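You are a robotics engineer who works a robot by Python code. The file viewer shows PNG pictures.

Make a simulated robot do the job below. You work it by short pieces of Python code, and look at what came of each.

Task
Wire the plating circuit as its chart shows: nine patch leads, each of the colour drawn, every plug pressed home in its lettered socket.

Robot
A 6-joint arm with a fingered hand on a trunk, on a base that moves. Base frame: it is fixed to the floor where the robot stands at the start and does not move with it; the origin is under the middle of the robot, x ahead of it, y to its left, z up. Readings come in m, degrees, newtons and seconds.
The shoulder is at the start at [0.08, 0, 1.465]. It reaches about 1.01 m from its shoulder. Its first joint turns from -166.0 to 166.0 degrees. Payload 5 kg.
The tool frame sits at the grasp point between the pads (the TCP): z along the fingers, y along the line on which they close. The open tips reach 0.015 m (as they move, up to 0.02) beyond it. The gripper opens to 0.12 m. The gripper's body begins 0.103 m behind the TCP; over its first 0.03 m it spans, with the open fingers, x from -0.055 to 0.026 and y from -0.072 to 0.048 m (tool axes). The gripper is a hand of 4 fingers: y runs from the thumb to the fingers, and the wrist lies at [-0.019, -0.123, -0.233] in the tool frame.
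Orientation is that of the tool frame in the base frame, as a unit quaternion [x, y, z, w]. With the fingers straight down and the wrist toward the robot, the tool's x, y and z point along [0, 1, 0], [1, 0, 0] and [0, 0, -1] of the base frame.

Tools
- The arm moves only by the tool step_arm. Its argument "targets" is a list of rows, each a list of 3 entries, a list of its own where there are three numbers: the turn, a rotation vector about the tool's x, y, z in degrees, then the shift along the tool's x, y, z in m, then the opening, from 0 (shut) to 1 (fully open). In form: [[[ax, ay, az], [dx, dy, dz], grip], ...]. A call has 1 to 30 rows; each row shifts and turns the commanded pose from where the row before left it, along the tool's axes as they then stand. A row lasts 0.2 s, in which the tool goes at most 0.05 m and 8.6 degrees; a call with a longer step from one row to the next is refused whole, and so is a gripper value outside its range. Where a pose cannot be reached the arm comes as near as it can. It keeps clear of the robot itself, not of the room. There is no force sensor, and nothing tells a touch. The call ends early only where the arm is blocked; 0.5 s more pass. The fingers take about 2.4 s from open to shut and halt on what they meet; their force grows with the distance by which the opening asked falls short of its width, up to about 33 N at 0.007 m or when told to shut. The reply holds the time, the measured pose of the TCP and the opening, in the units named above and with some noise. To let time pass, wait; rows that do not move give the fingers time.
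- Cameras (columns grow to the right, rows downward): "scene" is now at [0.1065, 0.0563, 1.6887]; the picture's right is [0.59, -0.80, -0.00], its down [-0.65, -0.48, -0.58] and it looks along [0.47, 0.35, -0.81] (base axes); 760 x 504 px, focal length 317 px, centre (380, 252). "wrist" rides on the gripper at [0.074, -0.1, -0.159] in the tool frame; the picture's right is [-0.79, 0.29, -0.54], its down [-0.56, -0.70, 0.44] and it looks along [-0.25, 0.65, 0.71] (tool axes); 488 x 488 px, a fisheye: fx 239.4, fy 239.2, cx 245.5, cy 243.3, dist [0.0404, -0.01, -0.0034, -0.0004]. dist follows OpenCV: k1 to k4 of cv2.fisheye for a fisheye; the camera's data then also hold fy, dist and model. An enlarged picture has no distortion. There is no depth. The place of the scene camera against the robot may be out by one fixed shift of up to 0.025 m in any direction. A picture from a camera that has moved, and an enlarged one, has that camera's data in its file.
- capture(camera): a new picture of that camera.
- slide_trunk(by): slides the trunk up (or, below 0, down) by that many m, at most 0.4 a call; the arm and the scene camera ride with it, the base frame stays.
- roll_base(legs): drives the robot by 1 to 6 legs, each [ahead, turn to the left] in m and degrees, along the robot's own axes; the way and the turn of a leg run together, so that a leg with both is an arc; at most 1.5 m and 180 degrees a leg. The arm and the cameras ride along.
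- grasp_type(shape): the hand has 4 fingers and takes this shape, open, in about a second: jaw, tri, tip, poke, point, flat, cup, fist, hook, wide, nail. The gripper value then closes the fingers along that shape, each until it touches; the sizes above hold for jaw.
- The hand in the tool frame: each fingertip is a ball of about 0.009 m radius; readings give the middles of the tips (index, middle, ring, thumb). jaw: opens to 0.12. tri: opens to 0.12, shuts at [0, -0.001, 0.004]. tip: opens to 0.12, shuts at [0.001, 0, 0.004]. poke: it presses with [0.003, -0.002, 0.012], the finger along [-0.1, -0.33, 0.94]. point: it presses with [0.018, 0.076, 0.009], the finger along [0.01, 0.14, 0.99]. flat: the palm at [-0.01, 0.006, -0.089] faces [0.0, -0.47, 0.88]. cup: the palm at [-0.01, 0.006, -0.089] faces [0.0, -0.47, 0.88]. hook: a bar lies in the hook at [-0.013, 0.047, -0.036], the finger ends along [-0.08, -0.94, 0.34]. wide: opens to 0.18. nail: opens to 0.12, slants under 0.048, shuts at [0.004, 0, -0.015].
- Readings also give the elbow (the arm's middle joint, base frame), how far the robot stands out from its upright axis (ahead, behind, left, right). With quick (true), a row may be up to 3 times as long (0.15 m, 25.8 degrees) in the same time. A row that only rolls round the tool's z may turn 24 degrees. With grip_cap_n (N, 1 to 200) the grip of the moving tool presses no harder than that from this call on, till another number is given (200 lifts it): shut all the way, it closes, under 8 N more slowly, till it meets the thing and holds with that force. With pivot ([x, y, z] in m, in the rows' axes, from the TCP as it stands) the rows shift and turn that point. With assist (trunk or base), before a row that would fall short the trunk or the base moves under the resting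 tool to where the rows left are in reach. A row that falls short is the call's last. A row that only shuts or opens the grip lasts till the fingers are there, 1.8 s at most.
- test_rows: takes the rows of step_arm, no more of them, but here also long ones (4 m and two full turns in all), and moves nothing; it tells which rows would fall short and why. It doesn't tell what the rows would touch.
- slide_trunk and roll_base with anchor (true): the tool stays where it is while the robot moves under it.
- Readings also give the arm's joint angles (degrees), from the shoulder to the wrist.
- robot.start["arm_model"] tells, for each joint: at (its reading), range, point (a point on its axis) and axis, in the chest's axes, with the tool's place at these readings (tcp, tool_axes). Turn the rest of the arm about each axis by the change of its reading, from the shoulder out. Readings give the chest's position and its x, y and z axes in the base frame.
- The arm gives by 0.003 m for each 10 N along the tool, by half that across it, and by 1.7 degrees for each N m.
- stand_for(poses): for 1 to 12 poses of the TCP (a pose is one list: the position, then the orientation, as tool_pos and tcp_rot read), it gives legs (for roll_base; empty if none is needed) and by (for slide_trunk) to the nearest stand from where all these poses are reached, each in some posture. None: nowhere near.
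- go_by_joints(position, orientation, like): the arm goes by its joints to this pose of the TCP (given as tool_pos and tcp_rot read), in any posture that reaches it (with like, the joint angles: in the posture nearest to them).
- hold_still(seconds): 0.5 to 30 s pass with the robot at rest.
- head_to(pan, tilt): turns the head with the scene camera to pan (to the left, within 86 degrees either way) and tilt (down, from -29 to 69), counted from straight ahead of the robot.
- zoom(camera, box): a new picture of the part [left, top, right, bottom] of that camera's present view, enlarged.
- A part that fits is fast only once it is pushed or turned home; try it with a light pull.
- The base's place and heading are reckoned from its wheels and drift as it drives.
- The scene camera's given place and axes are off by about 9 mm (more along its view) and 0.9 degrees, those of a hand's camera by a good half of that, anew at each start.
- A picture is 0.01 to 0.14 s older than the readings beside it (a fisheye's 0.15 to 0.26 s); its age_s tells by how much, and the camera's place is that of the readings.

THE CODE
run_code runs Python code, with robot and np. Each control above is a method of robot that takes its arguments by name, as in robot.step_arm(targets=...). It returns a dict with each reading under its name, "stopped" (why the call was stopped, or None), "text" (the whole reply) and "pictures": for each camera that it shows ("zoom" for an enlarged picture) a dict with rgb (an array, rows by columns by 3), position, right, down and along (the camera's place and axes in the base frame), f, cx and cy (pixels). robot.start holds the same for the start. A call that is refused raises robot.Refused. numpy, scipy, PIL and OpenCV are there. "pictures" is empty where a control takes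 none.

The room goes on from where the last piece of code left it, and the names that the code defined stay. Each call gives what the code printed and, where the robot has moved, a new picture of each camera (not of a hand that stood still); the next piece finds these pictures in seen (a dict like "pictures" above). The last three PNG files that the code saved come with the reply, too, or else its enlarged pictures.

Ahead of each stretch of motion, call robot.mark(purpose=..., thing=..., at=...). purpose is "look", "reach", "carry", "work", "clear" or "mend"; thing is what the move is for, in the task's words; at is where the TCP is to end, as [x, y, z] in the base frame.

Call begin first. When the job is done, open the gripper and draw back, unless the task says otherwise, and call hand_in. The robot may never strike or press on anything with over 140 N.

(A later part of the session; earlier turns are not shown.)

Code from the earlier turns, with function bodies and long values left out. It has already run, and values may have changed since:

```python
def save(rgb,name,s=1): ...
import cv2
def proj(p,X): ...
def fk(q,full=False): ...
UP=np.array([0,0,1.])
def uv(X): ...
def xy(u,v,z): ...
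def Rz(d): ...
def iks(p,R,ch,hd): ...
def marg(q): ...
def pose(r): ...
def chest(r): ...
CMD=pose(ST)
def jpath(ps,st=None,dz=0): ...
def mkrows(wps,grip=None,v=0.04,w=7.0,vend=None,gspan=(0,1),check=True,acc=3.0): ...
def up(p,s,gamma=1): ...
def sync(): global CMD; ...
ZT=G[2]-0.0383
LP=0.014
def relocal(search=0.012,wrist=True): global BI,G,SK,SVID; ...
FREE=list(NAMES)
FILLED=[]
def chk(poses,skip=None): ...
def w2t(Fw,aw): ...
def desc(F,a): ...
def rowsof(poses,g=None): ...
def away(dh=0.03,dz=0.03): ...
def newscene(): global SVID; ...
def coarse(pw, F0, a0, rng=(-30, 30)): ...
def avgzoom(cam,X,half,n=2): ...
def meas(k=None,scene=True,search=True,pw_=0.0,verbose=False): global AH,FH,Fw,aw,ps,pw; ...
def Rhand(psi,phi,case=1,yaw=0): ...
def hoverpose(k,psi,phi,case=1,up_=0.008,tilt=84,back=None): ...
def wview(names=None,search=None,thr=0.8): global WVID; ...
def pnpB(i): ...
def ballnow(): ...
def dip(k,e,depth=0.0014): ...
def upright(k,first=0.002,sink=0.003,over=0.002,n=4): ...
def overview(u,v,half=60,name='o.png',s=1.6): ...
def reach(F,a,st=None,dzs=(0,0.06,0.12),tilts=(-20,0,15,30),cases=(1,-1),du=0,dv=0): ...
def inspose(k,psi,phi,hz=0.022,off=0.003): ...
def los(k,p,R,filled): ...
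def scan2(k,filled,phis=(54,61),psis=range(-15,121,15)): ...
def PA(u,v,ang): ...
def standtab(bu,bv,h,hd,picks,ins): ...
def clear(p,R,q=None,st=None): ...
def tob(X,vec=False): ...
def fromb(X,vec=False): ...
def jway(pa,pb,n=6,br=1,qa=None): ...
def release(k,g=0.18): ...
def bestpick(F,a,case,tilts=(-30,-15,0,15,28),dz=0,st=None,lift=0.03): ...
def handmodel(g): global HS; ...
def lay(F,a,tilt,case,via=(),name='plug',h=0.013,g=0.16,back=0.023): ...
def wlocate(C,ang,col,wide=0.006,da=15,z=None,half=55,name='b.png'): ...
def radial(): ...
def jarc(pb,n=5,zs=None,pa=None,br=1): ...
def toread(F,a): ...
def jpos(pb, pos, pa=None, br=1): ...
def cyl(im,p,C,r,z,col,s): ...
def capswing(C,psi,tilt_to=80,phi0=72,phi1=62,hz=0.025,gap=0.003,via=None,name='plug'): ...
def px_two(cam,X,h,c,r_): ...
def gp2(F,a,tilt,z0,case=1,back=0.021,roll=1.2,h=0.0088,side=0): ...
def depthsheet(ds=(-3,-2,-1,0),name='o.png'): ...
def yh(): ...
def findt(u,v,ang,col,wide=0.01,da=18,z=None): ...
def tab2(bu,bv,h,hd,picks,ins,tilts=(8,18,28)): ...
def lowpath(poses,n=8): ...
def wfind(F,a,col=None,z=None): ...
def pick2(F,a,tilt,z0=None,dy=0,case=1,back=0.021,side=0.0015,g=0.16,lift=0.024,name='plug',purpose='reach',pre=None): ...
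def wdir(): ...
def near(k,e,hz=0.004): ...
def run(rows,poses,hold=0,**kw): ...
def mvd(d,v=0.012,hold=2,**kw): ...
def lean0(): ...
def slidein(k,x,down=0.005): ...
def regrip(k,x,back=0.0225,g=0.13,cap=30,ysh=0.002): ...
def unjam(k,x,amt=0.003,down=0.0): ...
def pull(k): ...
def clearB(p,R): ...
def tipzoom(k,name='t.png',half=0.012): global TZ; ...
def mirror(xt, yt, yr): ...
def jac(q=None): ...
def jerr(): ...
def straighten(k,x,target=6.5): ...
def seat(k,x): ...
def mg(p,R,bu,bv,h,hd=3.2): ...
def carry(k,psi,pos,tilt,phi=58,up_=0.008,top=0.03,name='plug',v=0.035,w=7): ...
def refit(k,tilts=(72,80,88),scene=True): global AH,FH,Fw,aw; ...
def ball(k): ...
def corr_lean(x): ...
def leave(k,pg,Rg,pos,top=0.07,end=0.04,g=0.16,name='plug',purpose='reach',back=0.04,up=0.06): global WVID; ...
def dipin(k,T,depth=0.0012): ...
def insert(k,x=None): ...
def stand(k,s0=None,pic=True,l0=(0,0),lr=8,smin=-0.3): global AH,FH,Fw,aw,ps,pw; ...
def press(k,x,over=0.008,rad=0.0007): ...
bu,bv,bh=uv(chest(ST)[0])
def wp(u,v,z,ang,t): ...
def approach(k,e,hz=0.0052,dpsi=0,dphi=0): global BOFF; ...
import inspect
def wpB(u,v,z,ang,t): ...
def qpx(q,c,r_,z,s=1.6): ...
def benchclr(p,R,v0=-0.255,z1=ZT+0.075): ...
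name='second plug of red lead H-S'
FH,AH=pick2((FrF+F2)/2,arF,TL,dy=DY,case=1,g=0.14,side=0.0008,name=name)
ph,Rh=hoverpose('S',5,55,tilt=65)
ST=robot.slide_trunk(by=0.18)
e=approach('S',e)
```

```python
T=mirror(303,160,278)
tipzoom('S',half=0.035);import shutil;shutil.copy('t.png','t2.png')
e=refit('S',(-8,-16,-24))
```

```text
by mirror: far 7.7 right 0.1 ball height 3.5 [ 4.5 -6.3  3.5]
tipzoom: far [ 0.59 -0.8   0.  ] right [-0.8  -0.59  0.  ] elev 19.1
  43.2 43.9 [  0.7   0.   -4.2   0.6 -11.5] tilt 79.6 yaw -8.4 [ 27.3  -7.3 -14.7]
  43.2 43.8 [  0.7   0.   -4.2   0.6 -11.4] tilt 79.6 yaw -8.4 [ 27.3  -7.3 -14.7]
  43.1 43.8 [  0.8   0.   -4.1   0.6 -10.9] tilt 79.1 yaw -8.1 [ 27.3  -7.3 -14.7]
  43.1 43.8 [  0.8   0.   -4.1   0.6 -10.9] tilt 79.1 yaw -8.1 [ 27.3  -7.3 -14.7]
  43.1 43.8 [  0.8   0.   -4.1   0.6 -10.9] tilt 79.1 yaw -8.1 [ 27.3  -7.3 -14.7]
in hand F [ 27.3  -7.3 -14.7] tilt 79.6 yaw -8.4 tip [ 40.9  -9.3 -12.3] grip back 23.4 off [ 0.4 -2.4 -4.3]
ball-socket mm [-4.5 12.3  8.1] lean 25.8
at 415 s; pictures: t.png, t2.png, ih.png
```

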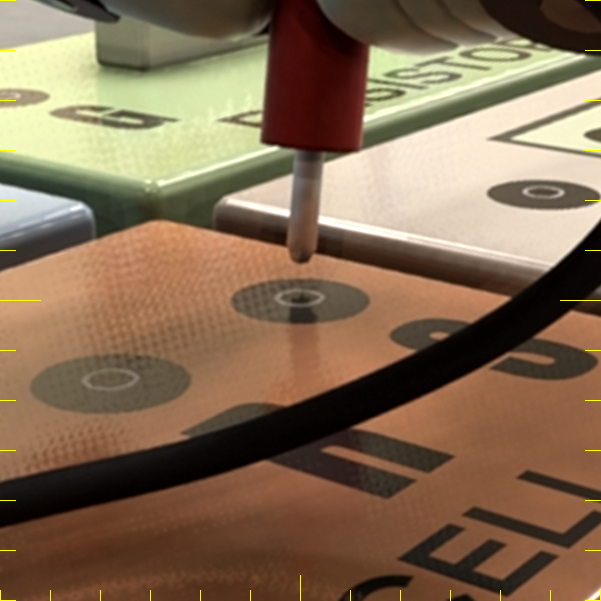

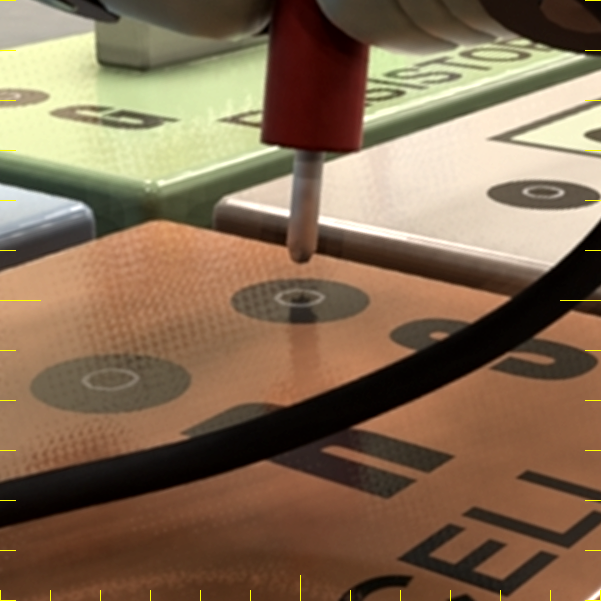

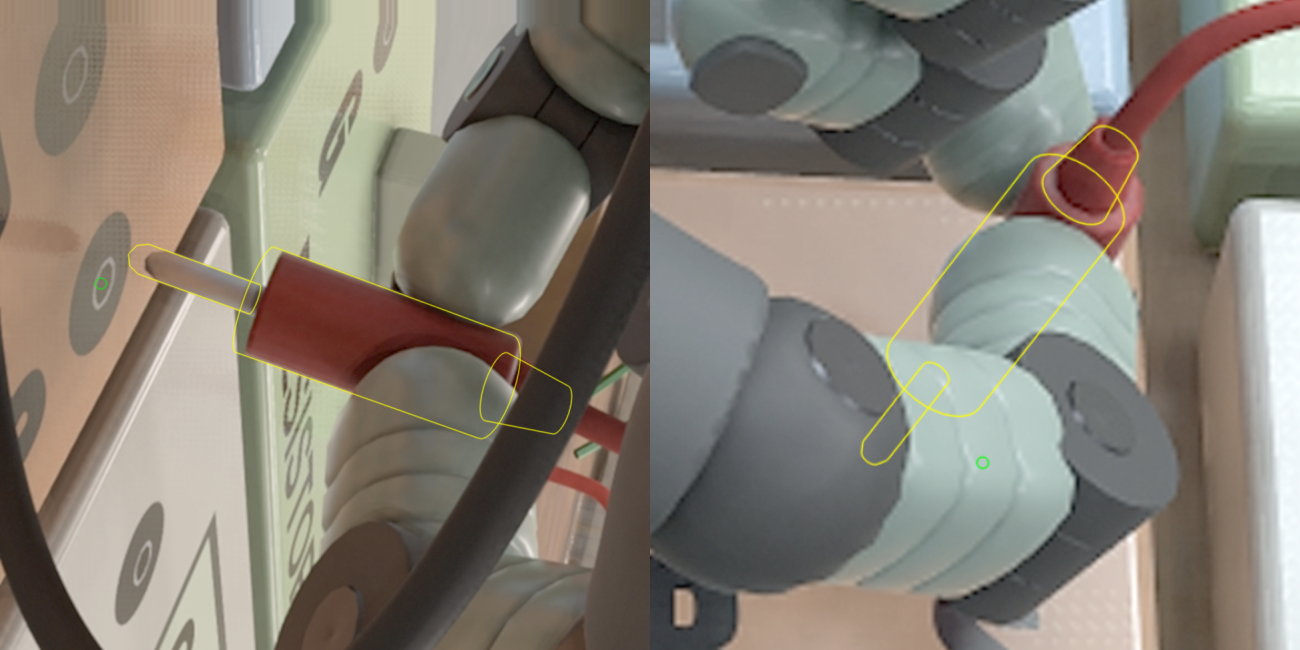

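```python
def setB(k,T,Gh):
    # plug model from the mirror reading of the ball and a point of the axis at the pinch (tool frame)
    global FH,AH
    Bh,_=w2t(SK[k]+T,-UP);AH=(Bh-Gh)/np.linalg.norm(Bh-Gh);FH=Bh-AH*(LP-0.0017);desc(FH,AH)
t=np.radians(72.1);A0=np.array([np.sin(t),np.radians(-3.4),np.cos(t)]);Gh=np.array([23,-5.4,-5.4])/1000-A0*0.021+np.array([-0.0005,0.0007,0.0013])
setB('S',T,Gh)
def shift(k,T,hz=0.004):
    p_,R_=CMD;p0=pose(ST)[0];d=-T+UP*hz;poses=[(p_+d*0.5,R_),(p_+d,R_)]
    run(rowsof(poses),poses,hold=2);print('   asked',(uv(d)*1000).round(1),'went',(uv(pose(ST)[0]-p0)*1000).round(1));wview();return tipzoom(k,half=0.009)
shift('S',T)
```

```text
in hand F [21.3 -2.3 -0.1] tilt 60.9 yaw 3.0 tip [33.5 -1.6  6.7] grip back 22.0 off [-2.  -2.   3.8]
t 415.9 stop None tcp [0.8276 0.1867 0.9226] err mm [ 1.4 -0.1  0.7] deg [ 0.06  0.08 -0.03] w 0.0046 tips [0.005, 0.0111, -0.0131] [0.0032, -0.014, -0.0161]
   asked [-4.5  6.3  0.5] went [-2.9  5.5 -0.1]
W157 R0.88 S0.85 U0.93 res 0.08 [-0.1  0.6 -1.2] [ 0.11 -0.03 -0.01]
tipzoom: far [ 0.59 -0.8   0.  ] right [-0.8  -0.59  0.  ] elev 18.4
at 416 s; pictures: scene, wrist, t.png
```

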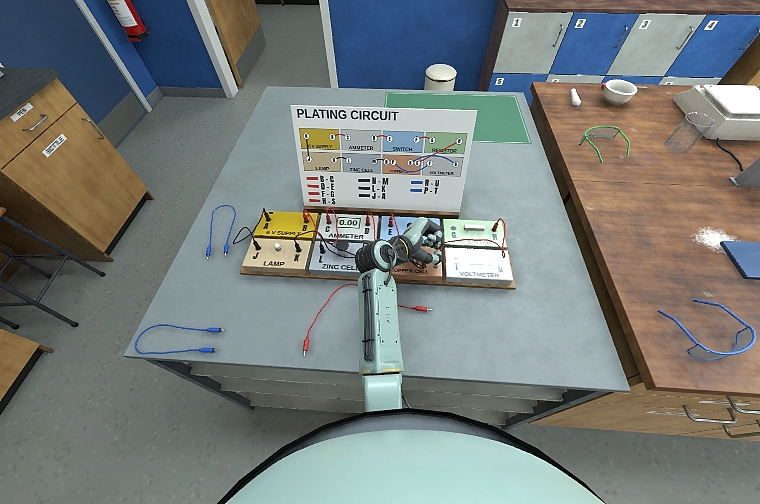

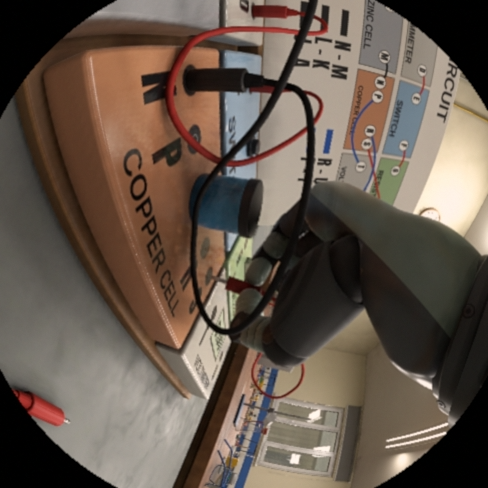

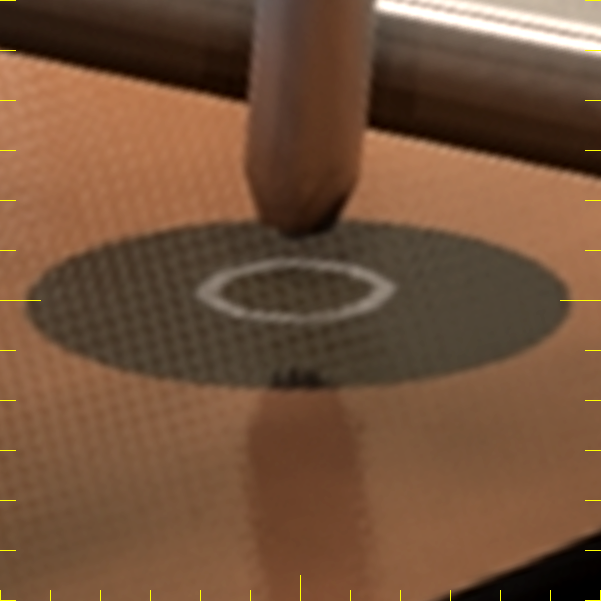

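```python
T=mirror(299,239,367);dipin('S',T)
```

```text
by mirror: far -0.3 right -0.0 ball height 3.6 [-0.2  0.3  3.6]
t 416.8 stop None tcp [0.8272 0.1876 0.9172] err mm [0.8 1.1 0.2] deg [ 0.06  0.08 -0.03] w 0.0046 tips [0.005, 0.0111, -0.0131] [0.0032, -0.014, -0.0161]
   asked [ 0.2 -0.3 -4.8] went [-0.4  0.9 -5.4]
W158 R0.81 U0.91 res 0.01 [ 0.4 -0.7 -0.1] [ 0.01 -0.05  0.12]
tipzoom: far [ 0.6 -0.8  0. ] right [-0.8 -0.6  0. ] elev 17.1
at 417 s; pictures: scene, wrist, t.png
```

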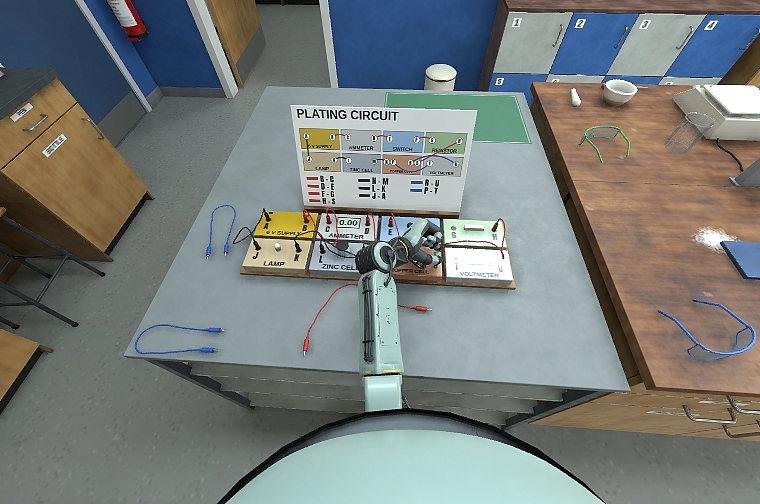

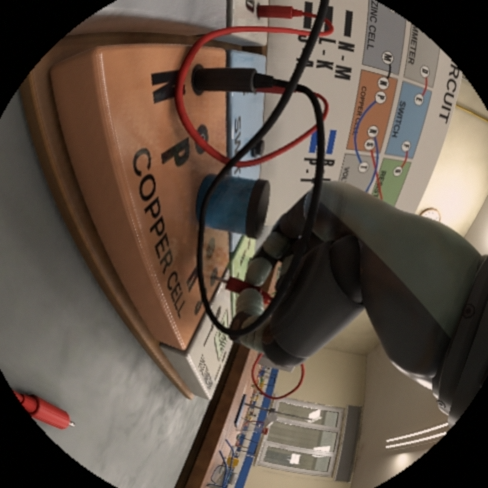

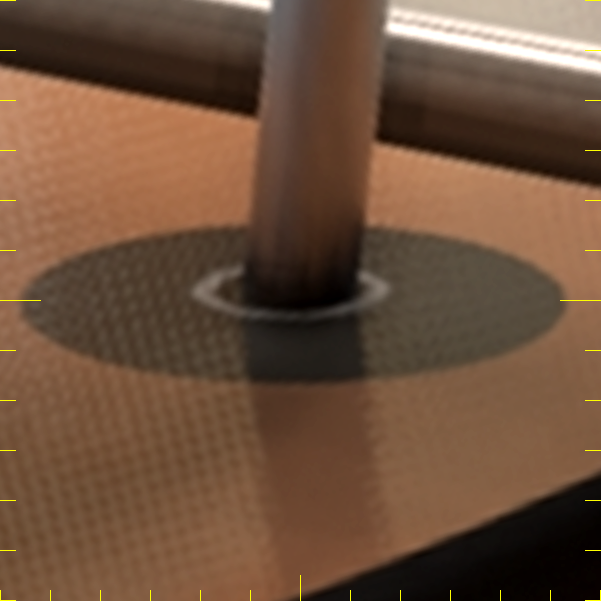

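```python
SCN=True
print(lean0());x=stand('S',11,l0=lean0())
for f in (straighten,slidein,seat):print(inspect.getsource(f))
```

```text
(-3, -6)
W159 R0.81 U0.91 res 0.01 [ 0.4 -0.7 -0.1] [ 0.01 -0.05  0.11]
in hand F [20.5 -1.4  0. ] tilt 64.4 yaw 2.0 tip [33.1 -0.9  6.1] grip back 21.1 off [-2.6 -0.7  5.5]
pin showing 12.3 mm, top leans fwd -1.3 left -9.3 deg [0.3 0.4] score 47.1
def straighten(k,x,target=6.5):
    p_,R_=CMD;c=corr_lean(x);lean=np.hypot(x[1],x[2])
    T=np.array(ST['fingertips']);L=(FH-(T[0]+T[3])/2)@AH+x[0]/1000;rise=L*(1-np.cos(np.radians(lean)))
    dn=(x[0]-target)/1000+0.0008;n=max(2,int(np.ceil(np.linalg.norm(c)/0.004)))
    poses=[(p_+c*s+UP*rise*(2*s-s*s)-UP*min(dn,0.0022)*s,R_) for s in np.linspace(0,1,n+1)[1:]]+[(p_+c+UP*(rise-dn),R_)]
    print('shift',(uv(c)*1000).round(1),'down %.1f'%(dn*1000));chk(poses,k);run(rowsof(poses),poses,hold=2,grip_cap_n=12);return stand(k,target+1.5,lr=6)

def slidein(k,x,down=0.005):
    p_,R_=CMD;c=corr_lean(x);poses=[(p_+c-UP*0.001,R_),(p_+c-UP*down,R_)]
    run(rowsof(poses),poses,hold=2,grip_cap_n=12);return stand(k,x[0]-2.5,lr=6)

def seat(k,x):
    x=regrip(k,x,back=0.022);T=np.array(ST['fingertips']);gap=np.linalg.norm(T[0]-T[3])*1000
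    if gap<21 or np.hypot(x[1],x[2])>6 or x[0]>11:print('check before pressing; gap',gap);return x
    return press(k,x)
at 417 s; pictures: ih.png
```

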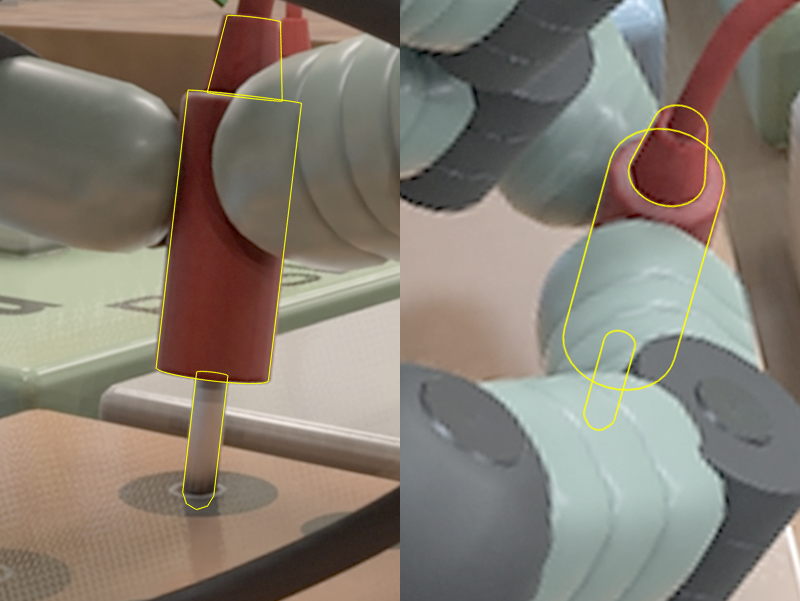

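```python
x=insert('S',x)
```

```text
shift [ 0.5  5.4 -0. ] down 6.6
nearest obstacle cu 13
t 418.2 stop None tcp [0.8274 0.1926 0.9124] err mm [0.5 0.6 1.5] deg [-0.08  0.06  0.04] w 0.0039 tips [0.005, 0.0111, -0.0131] [0.0027, -0.0142, -0.0165]
W160 R0.83 T0.95 U0.92 res 0.04 [ 0.5 -0.8 -1.2] [-0.05 -0.05  0.1 ]
in hand F [16.7 -2.6  1.6] tilt 56.7 yaw -1.2 tip [28.4 -2.9  9.3] grip back 19.8 off [-3.6 -0.7  5.5]
pin showing 9.2 mm, top leans fwd 0.9 left -1.3 deg [ 0.2 -0.1] score 52.7
t 419.1 stop None tcp [0.827  0.194  0.9106] err mm [0.8 1.3 3.7] deg [-0.07 -0.03  0.22] w 0.0032 tips [0.0051, 0.0108, -0.0144] [0.0027, -0.0141, -0.0166]
W161 T0.95 U0.92 res 0.00 [ 0.5  0.2 -0.1] [-0.07  0.06 -0.02]
in hand F [15.9 -2.4  2.2] tilt 53.6 yaw -0.0 tip [27.1 -2.4 10.5] grip back 20.1 off [-4.2 -0.7  5.7]
pin showing 5.8 mm, top leans fwd -0.4 left 1.7 deg [ 0.4 -0.3] score 53.0
t 422.3 stop None tcp [0.8258 0.1864 0.9126] err mm [0.8 0.8 1.1] deg [0.13 0.07 0.11] w 0.0075 tips [0.005, 0.0123, -0.0157] [0.0032, -0.0119, -0.0174]
   asked [-1.2 -7.2  4.5] went [-1.2 -7.6  2. ]
W162 G0.92 U0.90 res 0.01 [-0.3 -0.  -0.7] [-0.07 -0.08  0.02]
in hand F [22.6 -0.8 -2.7] tilt 56.4 yaw 0.4 tip [34.2 -0.7  5.1] grip back 23.1 off [-0.7 -1.2  1.1]
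pin showing 5.9 mm, top leans fwd -0.3 left -1.2 deg [-0.1  0.2] score 45.6
t 423.8 stop None tcp [0.8262 0.1869 0.9057] err mm [1.7 0.7 7.5] deg [-0.22 -0.    0.48] w 0.007 tips [0.0062, 0.0119, -0.0156] [0.0019, -0.0125, -0.0183]
W163 U0.89 res 0.00 [ 0.5 -0.1  0.1] [ 0.02  0.11 -0.05]
in hand F [21.2 -1.4 -2.8] tilt 56.0 yaw -2.3 tip [32.8 -2.   5. ] grip back 22.1 off [-1.2 -0.2  1.7]
pin showing -0.1 mm, top leans fwd 1.8 left -0.6 deg [0.1 0. ] score 38.6
tipzoom: far [ 0.6 -0.8  0. ] right [-0.8 -0.6  0. ] elev 13.2
at 424 s; pictures: scene, wrist, ih.png, t.png
```

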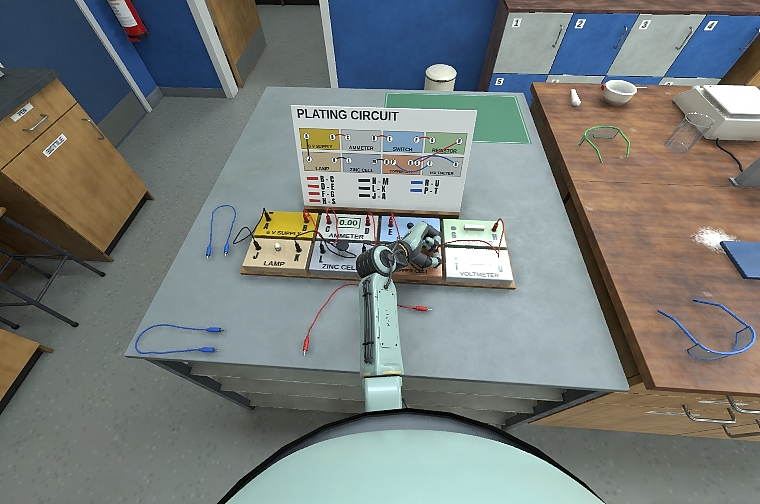

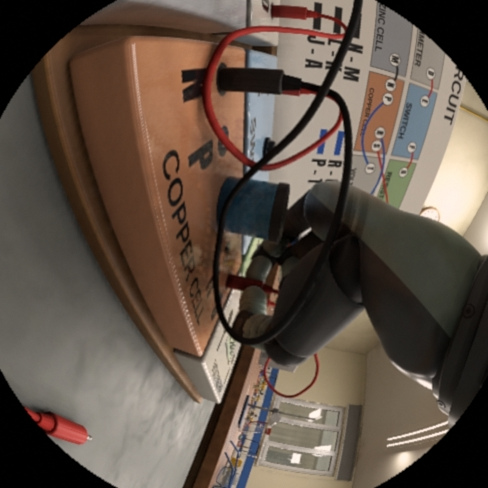

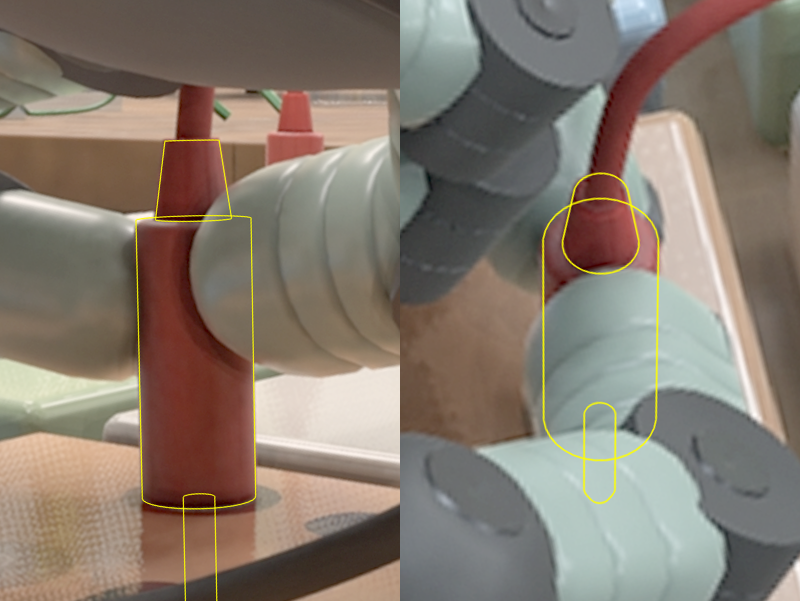

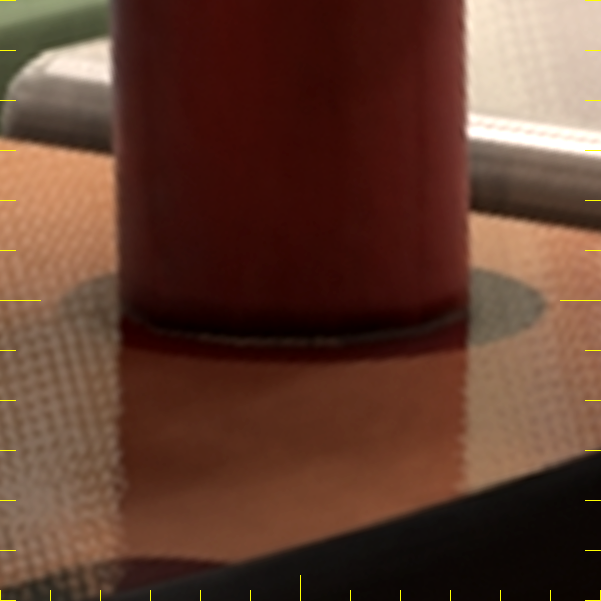

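```python
x=pull('S');tipzoom('S',half=0.01)
q=overview(0.87,0.08,45)
```

```text
t 425.5 stop None tcp [0.8256 0.1865 0.9092] err mm [ 0.1 -0.1 -1.5] deg [ 0.18 -0.07 -0.2 ] w 0.0055 tips [0.0051, 0.0117, -0.0135] [0.004, -0.0137, -0.0159]
hand rose 3.5
W164 G0.93 U0.91 res 0.01 [ 0.2  0.  -0.3] [-0.04  0.03 -0.04]
in hand F [24.1 -1.  -1.3] tilt 58.4 yaw 2.2 tip [36.  -0.5  6. ] grip back 23.7 off [-0.6 -0.9  1. ]
pin showing 1.3 mm, top leans fwd -1.9 left -3.2 deg [-0.1  0.2] score 38.4
tipzoom: far [ 0.6 -0.8  0. ] right [-0.8 -0.6  0. ] elev 14.8
at 425 s; pictures: scene, wrist, ih.png, t.png, o.png
```

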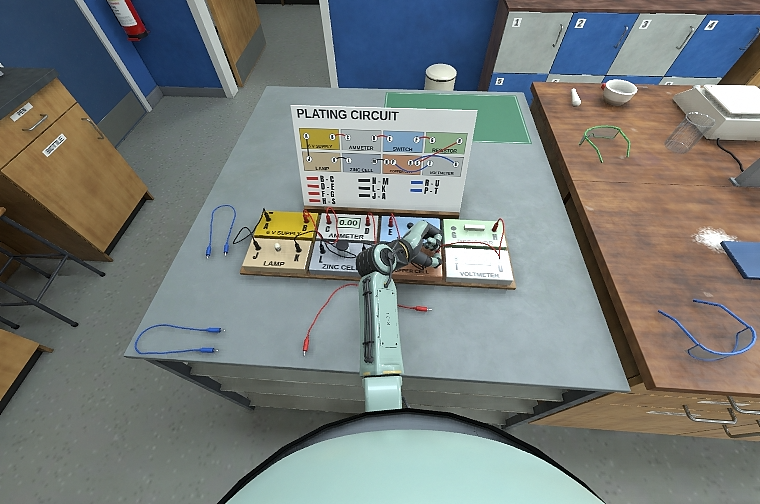

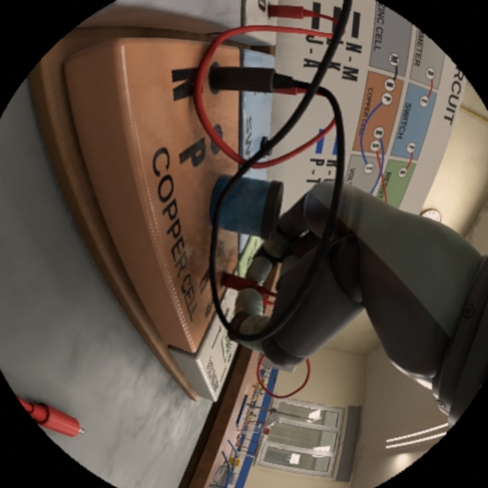

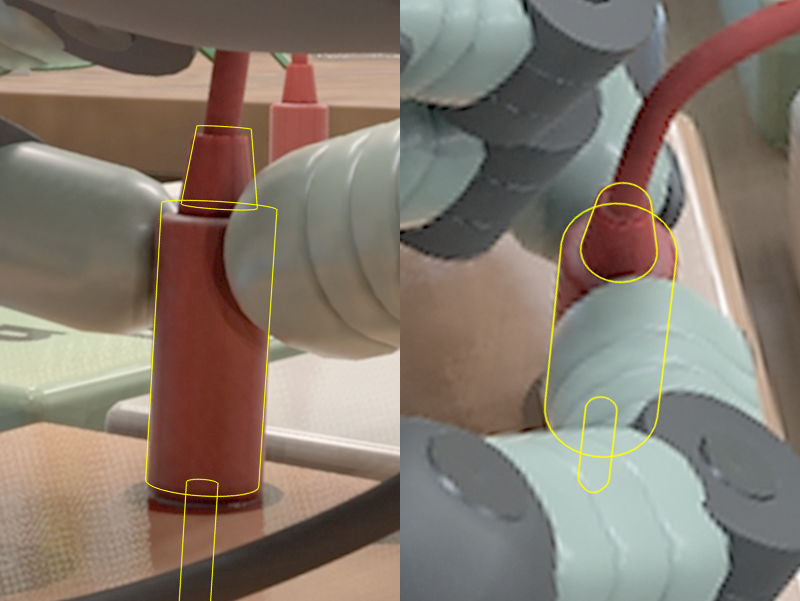

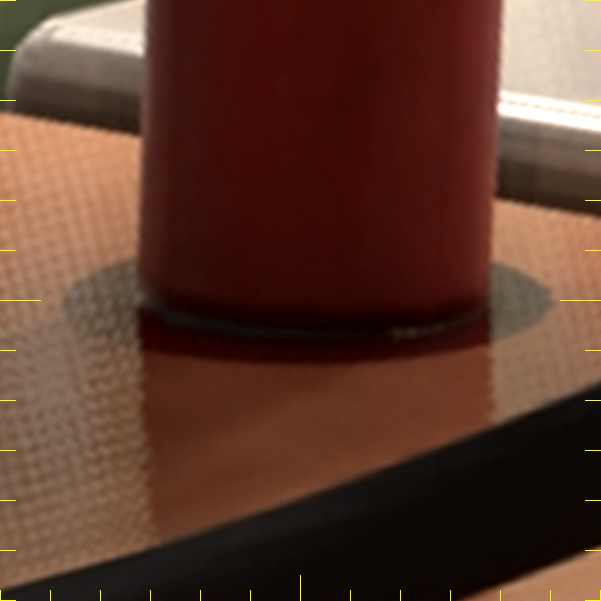

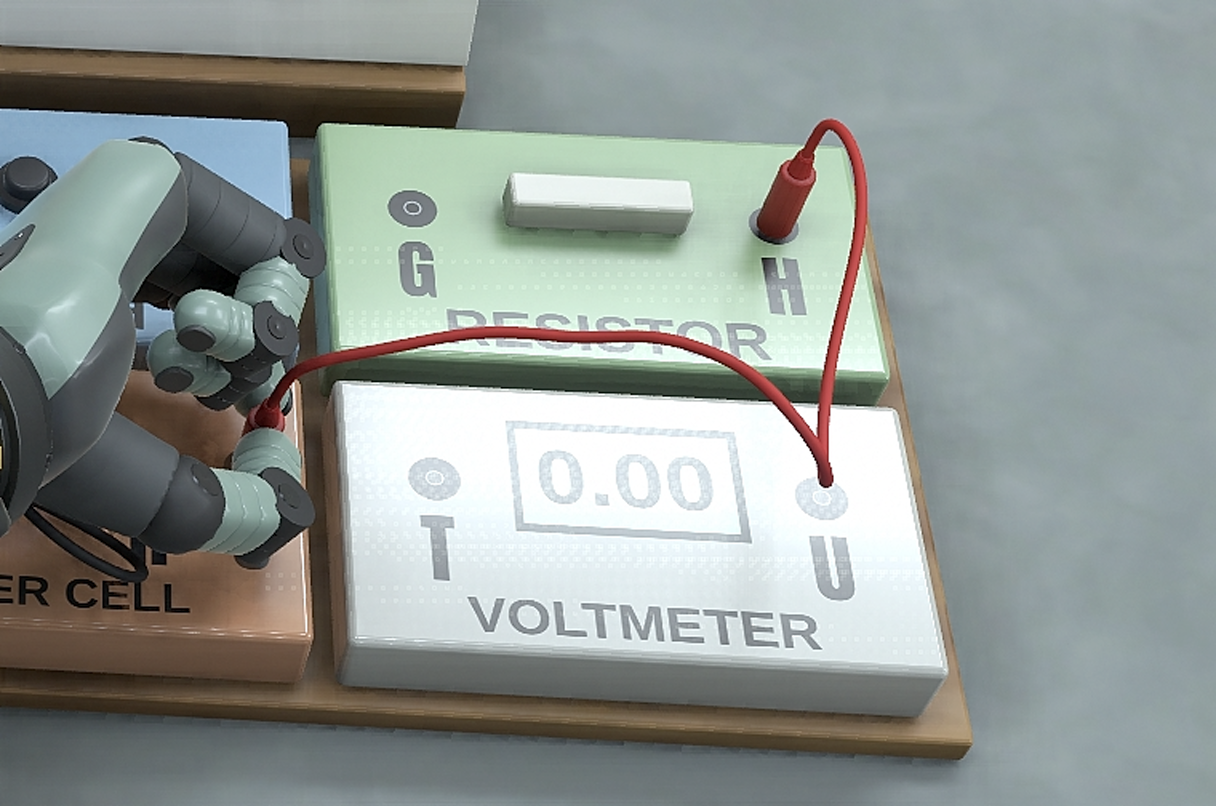

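```python
FILLED.append('S');FREE.remove('S')
w=avgzoom('wrist',xy(0.83,0.04,0.93),60,2)
im=up(w,2,.6).copy()
for z_ in (0,0.02,0.04,0.06):
    for k_ in 'UT':
        m=proj(w,np.array([SK[k_]+UP*z_]))[0]*2;cv2.circle(im,(int(m[0]),int(m[1])),4,(0,255,0) if k_=='U' else (255,255,0),-1)
save(im,'w.png')
```

```text
at 425 s; pictures: w.png
```

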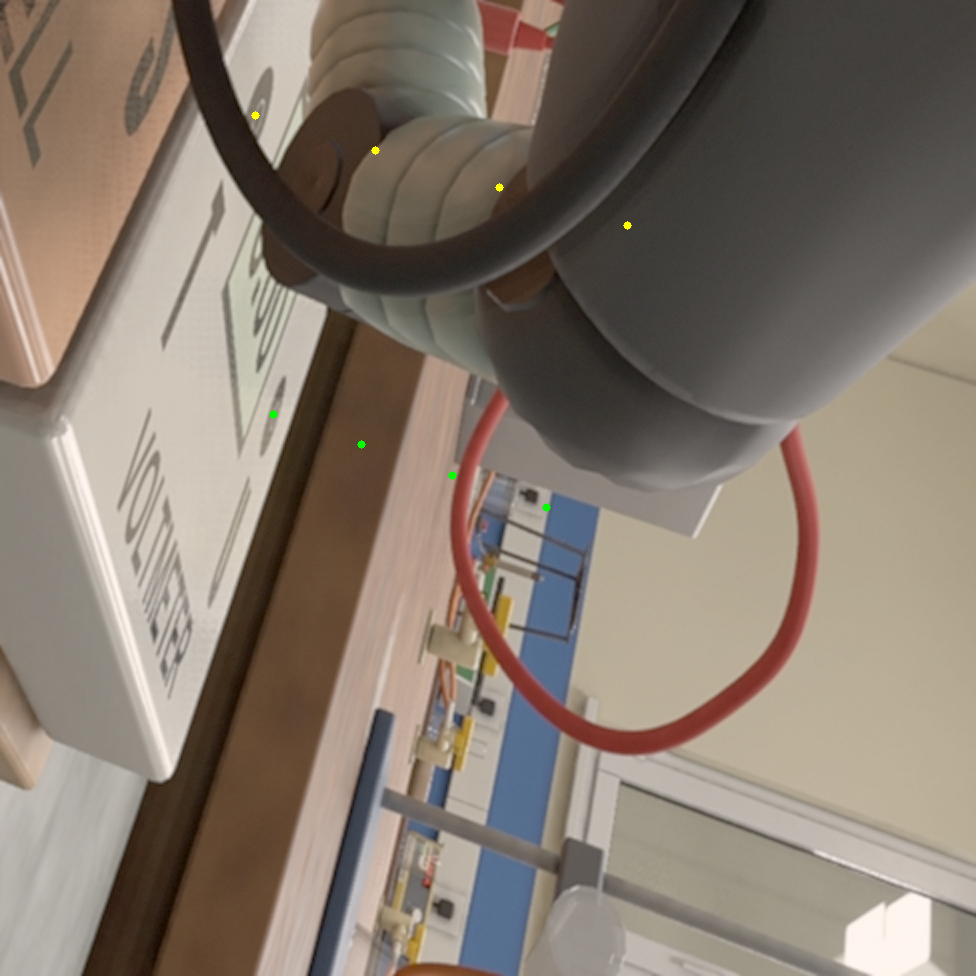

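```python
F,a,im=findt(0.589,0.756,-88,'b',wide=0.006,da=8);Fb,ab,im2=findt(0.537,0.754,-88,'b',wide=0.006,da=8);save(np.hstack([cv2.resize(im,(500,500)),cv2.resize(im2,(500,500))]),'a.png')
print(ST['chest position'] if 'chest position' in ST else chest(ST))
for dy in (-14,-18,-22,-26,-30):
    print(dy,[(t,mg(*gp2(F-a*0.021,Rz(dy)@a,t,ZT,case=1,back=0),bu,bv,1.42)) for t in (0,4,8,12,16)])
```

```text
plug [0.5891 0.7558 0.8568] ang -87.7 score 24.2 shift [ 0.  -0.2  0. ]
plug [0.5373 0.754  0.8568] ang -87.8 score 25.8 shift [ 0.2 -0.   0. ]
[0.1121, 0.3324, 1.4185]
-14 [(0, '15[J2 48 J4 30]'), (4, '-'), (8, '-'), (12, '-'), (16, '-')]
-18 [(0, '15[J2 46 J4 35]'), (4, '18[J2 52 J4 22]'), (8, '-'), (12, '-'), (16, '-')]
-22 [(0, '15[J2 44 J4 40]'), (4, '17[J2 49 J4 30]'), (8, '-'), (12, '-'), (16, '-')]
-26 [(0, '15[J2 42 J4 44]'), (4, '16[J2 46 J4 35]'), (8, '-'), (12, '-'), (16, '-')]
-30 [(0, '16[J2 40 J4 47]'), (4, '16[J2 43 J4 40]'), (8, '18[J2 49 J4 29]'), (12, '-'), (16, '-')]
at 425 s; pictures: a.png
```

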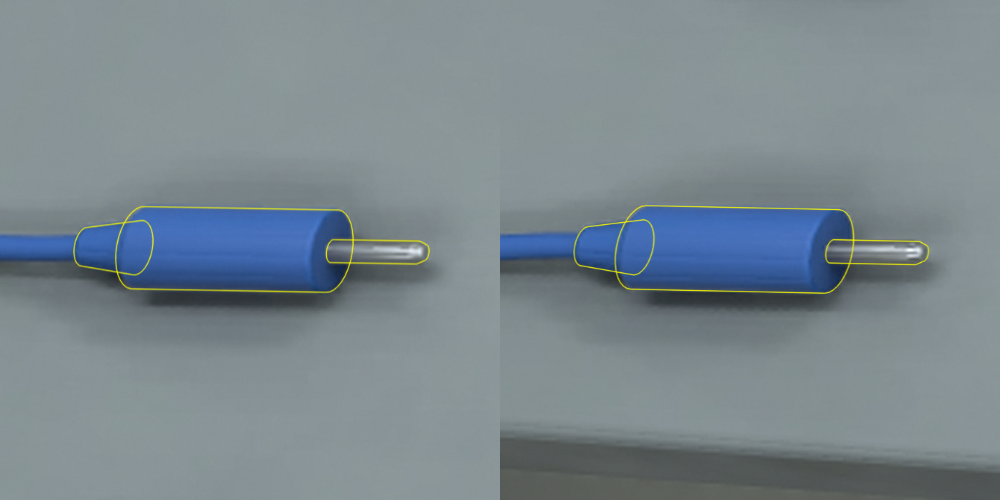

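```python
Fb2,ab2=F.copy(),a.copy()
for h in (1.30,1.34,1.38):
  for dy in (-18,-22,-26):
    print(h,dy,[(t,mg(*gp2(F-a*0.021,Rz(dy)@a,t,ZT,case=1,back=0),bu,bv,h)) for t in (4,8,12,16,20)])
for h in (1.34,1.38,1.42):print(h,[(psi,mg(*inspose('U',psi,62),bu,bv,h)) for psi in (0,30,60,90,120)])
scan2('U',FILLED,phis=(58,64,70))
```

```text
1.3 -18 [(4, '-4[J2 46 J4 54]'), (8, '-4[J2 49 J4 48]'), (12, '-4[J2 52 J4 41]'), (16, '-2[J2 57 J4 31]'), (20, '-')]
1.3 -22 [(4, '-3[J2 45 J4 57]'), (8, '-3[J2 48 J4 51]'), (12, '-3[J2 51 J4 44]'), (16, '-2[J2 55 J4 36]'), (20, '-')]
1.3 -26 [(4, '-2[J2 44 J4 60]'), (8, '-2[J2 46 J4 54]'), (12, '-2[J2 49 J4 48]'), (16, '-2[J2 53 J4 40]'), (20, '1[J2 58 J4 28]')]
1.34 -18 [(4, '1[J2 46 J4 48]'), (8, '2[J2 50 J4 41]'), (12, '4[J2 54 J4 31]'), (16, '-'), (20, '-')]
1.34 -22 [(4, '2[J2 45 J4 51]'), (8, '2[J2 48 J4 44]'), (12, '3[J2 52 J4 35]'), (16, '-'), (20, '-')]
1.34 -26 [(4, '3[J2 43 J4 54]'), (8, '3[J2 46 J4 47]'), (12, '4[J2 50 J4 40]'), (16, '6[J2 55 J4 28]'), (20, '-')]
1.38 -18 [(4, '8[J2 47 J4 39]'), (8, '10[J2 52 J4 28]'), (12, '-'), (16, '-'), (20, '-')]
1.38 -22 [(4, '8[J2 45 J4 43]'), (8, '10[J2 50 J4 34]'), (12, '-'), (16, '-'), (20, '-')]
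1.38 -26 [(4, '9[J2 44 J4 46]'), (8, '9[J2 47 J4 38]'), (12, '12[J2 53 J4 26]'), (16, '-'), (20, '-')]
1.34 [(0, '28[J2 12 J4 98]'), (30, '22[J2 5 J4 106]'), (60, '28[J2 11 J4 98]'), (90, '24[J2 26 J4 76]'), (120, '-4[J2 50 J4 32]')]
1.38 [(0, '27[J2 11 J4 92]'), (30, '21[J2 4 J4 100]'), (60, '27[J2 10 J4 93]'), (90, '19[J2 26 J4 70]'), (120, '-')]
1.42 [(0, '27[J2 10 J4 86]'), (30, '20[J2 4 J4 94]'), (60, '27[J2 10 J4 86]'), (90, '13[J2 26 J4 62]'), (120, '-')]
U 58 -15:[S 29 b12 c99 L40] 0:[H 48 b12 c99 L83] 15:[res3 58 b12 c99 L115] 30:[H 68 b12 c99 L117] 45:[H 76 b12 c99 L119] 60:[res3 83 b12 c99 L119] 75:[res3 91 b12 c99 L119] 90:[H 98 b13 c99 L117] 105:[H 95 b13 c99 L115] 120:[H 88 b13 c99 L112]
U 64 0:[H 48 b11 c99 L83] 15:[res3 57 b11 c99 L115] 30:[res3 68 b11 c99 L117] 45:[res3 76 b11 c99 L119] 60:[res3 83 b11 c99 L119] 75:[res3 91 b11 c99 L119] 90:[H 98 b13 c99 L117] 105:[H 95 b13 c99 L115] 120:[H 88 b13 c99 L112]
U 70 0:[S 47 b10 c99 L84] 15:[res3 57 b10 c99 L115] 30:[res3 68 b10 c99 L117] 45:[res3 76 b10 c99 L119] 60:[res3 83 b10 c99 L119] 75:[res3 92 b11 c99 L119] 90:[H 98 b12 c99 L117] 105:[H 95 b12 c99 L115] 120:[H 89 b12 c99 L112]
at 425 s; pictures: none, as the robot has not moved
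```

```python
DY,TL=-23,5;name='first plug of blue lead R-U'
pg,Rg=gp2(Fb2-ab2*0.021,Rz(DY)@ab2,TL,ZT,case=1,back=0)
leave('S',pg,Rg,[(0.78,0.30,1.02),(0.71,0.44,1.02),(0.65,0.58,0.99),(0.61,0.70,0.95)],top=0.06,end=0.03,g=0.16,name=name,back=0.025,up=0.075)
```

```text
t 426.4 stop None tcp [0.826  0.1855 0.9115] err mm [ 0.5 -1.1  0.8] deg [ 0.1  -0.01 -0.16] w 0.0222 tips [0.0033, 0.0211, -0.0146] [0.0027, -0.0212, -0.0154]
plan: rows 26 margin -9 jump 1 min|j6| 62 clear [0.018 0.113 0.017] qend [ -42.   46.    0.   40.   34. -105. -109.]
Traceback (most recent call last):
  File "code232", line 3, in <module>
    leave('S',pg,Rg,[(0.78,0.30,1.02),(0.71,0.44,1.02),(0.65,0.58,0.99),(0.61,0.70,0.95)],top=0.06,end=0.03,g=0.16,name=name,back=0.025,up=0.075)
    ~~~~~^^^^^^^^^^^^^^^^^^^^^^^^^^^^^^^^^^^^^^^^^^^^^^^^^^^^^^^^^^^^^^^^^^^^^^^^^^^^^^^^^^^^^^^^^^^^^^^^^^^^^^^^^^^^^^^^^^^^^^^^^^^^^^^^^^^^^^^^
  File "code162", line 9, in leave
    rows,poses=mkrows(W,g,w=8,v=0.048);lowpath(poses)
               ~~~~~~^^^^^^^^^^^^^^^^^
  File "code16", line 58, in mkrows
    if check and (min(mg)<1 or jump>25 or cl[0]<0.0 or cl[1]<0.005): raise Exception('bad plan')
                                                                     ^^^^^^^^^^^^^^^^^^^^^^^^^^^
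Exception: bad plan
at 426 s; pictures: scene, wrist
```

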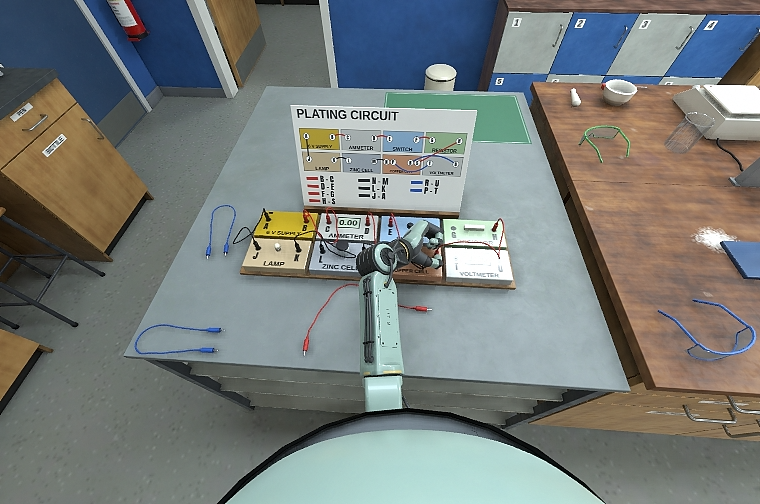

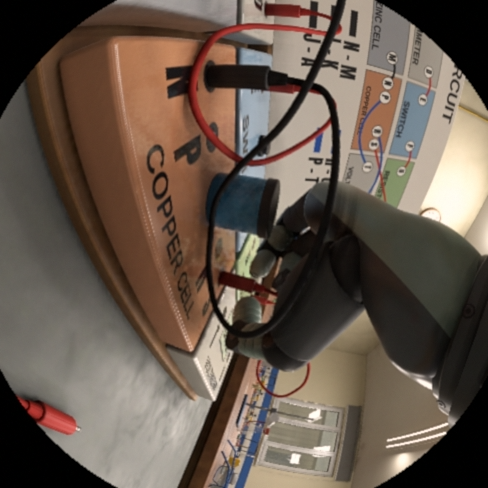

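```python
wview();tipzoom('S',half=0.01)
p,R=CMD;h=-R[:,2].copy();h[2]=0;h/=np.linalg.norm(h)
p1=(p+h*0.006+UP*0.02,R);p2=(p+h*0.025+UP*0.075,R)
def trial(W,g=0.16,**k):
    rows,poses=mkrows(W,g,check=False,**k);Q=jpath([(p_,R_,0) for p_,R_ in poses])
    for (p_,R_),q in list(zip(poses,Q))[::2]:print(uv(p_),np.round(q),round(marg(q)),np.round(clear(p_,R_,q),3))
    return rows,poses
W=[p1,p2]+jpos((pg+UP*0.05,Rg),[(0.78,0.30,1.02),(0.71,0.44,1.02),(0.65,0.58,0.99),(0.61,0.70,0.95)],pa=p2)+[(pg+UP*0.03,Rg)]
rows,poses=trial(W,w=8,v=0.048)
```

```text
W165 G0.94 U0.91 res 0.01 [ 0.7 -0.1  0.2] [0.04 0.15 0.06]
tipzoom: far [ 0.6 -0.8  0. ] right [-0.8 -0.6  0. ] elev 15.2
plan: rows 25 margin -9 jump 1 min|j6| 62 clear [0.018 0.113 0.017] qend [ -42.   46.    0.   40.   34. -105. -109.]
[0.8258 0.1879 0.9193] [ -4.   8.   0.  97. -49. -64. -12.] 24 [0.026 0.113 0.025]
[0.8223 0.2115 0.9797] [ -6.  10.   0. 105. -47. -73. -20.] 26 [0.085 0.117 0.085]
[0.7987 0.262  1.0058] [-10.  12.   0. 113. -36. -86. -37.] 28 [0.104 0.147 0.108]
[0.7716 0.3166 1.0186] [-14.  14.   0. 117. -29. -99. -50.] 16 [0.111 0.177 0.118]
[0.7371 0.3859 1.0199] [ -20.   16.    0.  119.  -23. -110.  -57.] 5 [0.11  0.212 0.121]
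[0.7036 0.4563 1.0147] [ -26.   19.    0.  117.  -16. -119.  -60.] -4 [0.117 0.25  0.13 ]
[0.6734 0.5254 1.0017] [ -31.   21.    0.  112.   -7. -123.  -63.] -8 [0.13  0.289 0.14 ]
[0.6472 0.5908 0.9854] [ -35.   24.    0.  105.    3. -124.  -65.] -9 [0.117 0.306 0.127]
[0.6266 0.6502 0.9666] [ -38.   28.    0.   95.   14. -122.  -70.] -7 [0.104 0.29  0.111]
[0.6097 0.7028 0.9449] [ -40.   32.    0.   83.   22. -119.  -78.] -4 [0.089 0.273 0.093]
[0.5979 0.7439 0.9186] [ -41.   37.    0.   67.   30. -114.  -91.] 1 [0.07  0.257 0.071]
[0.5891 0.7759 0.8947] [ -42.   44.    0.   47.   34. -109. -105.] 6 [0.052 0.249 0.05 ]
[0.5882 0.7791 0.8734] [ -42.   46.    0.   40.   34. -105. -109.] 10 [0.031 0.249 0.029]
at 426 s; pictures: t.png
```

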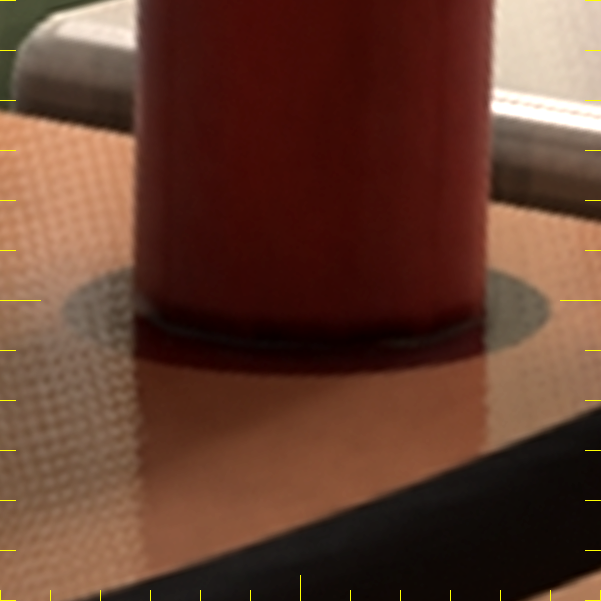

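```python
W=[p1,p2]+jway(p2,(pg+UP*0.05,Rg),n=6)+[(pg+UP*0.03,Rg)]
rows,poses=trial(W,w=8,v=0.048);lowpath(poses);chk(poses,'S')
```

```text
plan: rows 25 margin 7 jump 0 min|j6| 62 clear [-0.013  0.109 -0.009] qend [ -42.   46.    0.   40.   34. -105. -109.]
[0.8258 0.1878 0.9191] [ -4.   8.   0.  96. -49. -63. -12.] 24 [0.026 0.113 0.025]
[0.825  0.2126 0.9764] [ -7.  10.   0. 104. -47. -72. -19.] 27 [0.082 0.115 0.082]
[0.8365 0.279  0.9453] [-11.  14.   0.  99. -38. -77. -29.] 30 [0.044 0.109 0.048]
[0.8398 0.3434 0.9128] [-14.  17.   0.  93. -30. -81. -38.] 34 [0.006 0.109 0.013]
[0.8333 0.4077 0.8872] [-18.  21.   0.  87. -21. -85. -47.] 30 [-0.013  0.116 -0.009]
[0.8175 0.4703 0.869 ] [-21.  24.   0.  81. -13. -88. -56.] 27 [-0.013  0.136 -0.009]
[0.7945 0.5307 0.857 ] [-25.  28.   0.  75.  -5. -92. -64.] 23 [-0.013  0.167 -0.009]
[0.764  0.5879 0.8518] [-28.  31.   0.  70.   3. -95. -73.] 20 [-0.012  0.187 -0.007]
[0.7277 0.6414 0.8529] [-31.  34.   0.  64.  11. -99. -81.] 16 [-0.011  0.19  -0.003]
[0.686  0.6907 0.8603] [ -35.   38.    0.   58.   19. -102.  -89.] 13 [0.003 0.2   0.008]
[0.6399 0.7353 0.8742] [ -38.   41.    0.   53.   26. -106.  -97.] 9 [0.024 0.219 0.026]
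[0.5953 0.7731 0.8908] [ -41.   45.    0.   46.   33. -108. -105.] 7 [0.047 0.244 0.046]
[0.5882 0.7791 0.8734] [ -42.   46.    0.   40.   34. -105. -109.] 10 [0.031 0.249 0.029]
(0.83 0.19 0.025) (0.83 0.25 0.067) (0.84 0.34 0.006) (0.83 0.44 -0.034) (0.79 0.53 -0.054) (0.75 0.62 -0.054) (0.69 0.69 -0.035) (0.62 0.76 -0.001) (0.59 0.78 -0.009)
nearest obstacle L -16
at 426 s; pictures: none, as the robot has not moved
```

```python
def jpos(pb,pos,pa=None,br=1,lim=105):
    pa=pa or CMD;n=len(pos)+1;W=jway(pa,pb,n=n,br=br);ch,hd=chest(ST);out=[]
    for q_,w in zip(pos,W):
        P=xy(*q_);R=w[1]
        for it in range(12):
            s=iks(P,R,ch,hd)
            if not s:break
            q=np.array(s[br],float)
            if abs(q[5])<=lim+0.3:break
            q[5]=np.sign(q[5])*lim;R=Rz(hd)@fk(q)[1]
        out.append((P,R))
    return out+[pb]
W=[p1,p2]+jpos((pg+UP*0.05,Rg),[(0.78,0.30,1.01),(0.72,0.44,1.0),(0.66,0.58,0.97),(0.615,0.70,0.93)],pa=p2)+[(pg+UP*0.03,Rg)]
rows,poses=trial(W,w=8,v=0.048);lowpath(poses);chk(poses,'S')
```

```text
plan: rows 26 margin 5 jump 1 min|j6| 62 clear [0.018 0.113 0.017] qend [ -42.   46.    0.   40.   34. -105. -109.]
[0.8258 0.1877 0.9189] [ -4.   8.   0.  96. -49. -63. -12.] 24 [0.025 0.113 0.025]
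[0.823  0.2094 0.9764] [ -6.  10.   0. 104. -47. -72. -19.] 26 [0.082 0.117 0.082]
[0.8001 0.259  0.9993] [-10.  11.   0. 112. -37. -84. -36.] 28 [0.098 0.145 0.102]
[0.7745 0.3135 1.0075] [-13.  13.   0. 117. -29. -96. -48.] 19 [0.101 0.176 0.108]
[0.7427 0.387  1.0037] [ -20.   12.    0.  121.  -23. -102.  -55.] 13 [0.096 0.216 0.106]
[0.7105 0.4622 0.9943] [ -26.   11.    0.  122.  -15. -105.  -59.] 10 [0.1   0.257 0.111]
[0.679  0.5358 0.9794] [ -31.   11.    0.  121.   -5. -106.  -63.] 9 [0.113 0.296 0.121]
[0.6514 0.6037 0.9616] [ -35.   13.    0.  116.    6. -106.  -67.] 9 [0.099 0.33  0.105]
[0.6283 0.6647 0.9417] [ -37.   17.    0.  106.   16. -106.  -73.] 9 [0.083 0.334 0.088]
[0.6118 0.71   0.9247] [ -38.   23.    0.   94.   25. -107.  -80.] 8 [0.071 0.301 0.074]
[0.6006 0.7425 0.9104] [ -39.   31.    0.   77.   31. -110.  -90.] 5 [0.061 0.266 0.062]
[0.5915 0.7694 0.8979] [ -41.   40.    0.   56.   34. -110. -101.] 5 [0.054 0.249 0.053]
[0.5882 0.7791 0.8801] [ -42.   46.    0.   42.   34. -106. -108.] 9 [0.038 0.249 0.036]
(0.83 0.19 0.025) (0.81 0.24 0.096) (0.77 0.31 0.101) (0.73 0.42 0.092) (0.68 0.54 0.075) (0.64 0.63 0.053) (0.61 0.71 0.032) (0.60 0.76 0.019) (0.59 0.78 -0.003)
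nearest obstacle cu 21
at 426 s; pictures: none, as the robot has not moved
```

```python
robot.mark(purpose='reach',thing=name,at=pg.tolist());run(rows,poses,hold=2);sync();handmodel(0.16);WVID=None;newscene()
F2,a2=wfind(Fb2,ab2)
q=overview(0.85,0.14,62)
```

```text
t 432.1 stop None tcp [0.5881 0.7799 0.8757] err mm [-0.1  0.8  2.3] deg [-0.03  0.14 -0.2 ] w 0.0208 tips [0.0034, 0.0191, -0.0158] [0.0023, -0.0207, -0.0172]
S166 4 [-0.5 -0.8 -0.1] [-0.05  0.03 -0.01]
wrist fit shift [ 2.4 -0.5  0. ] dang 0.2 score 21.8
at 432 s; pictures: scene, wrist, b.png, o.png
```

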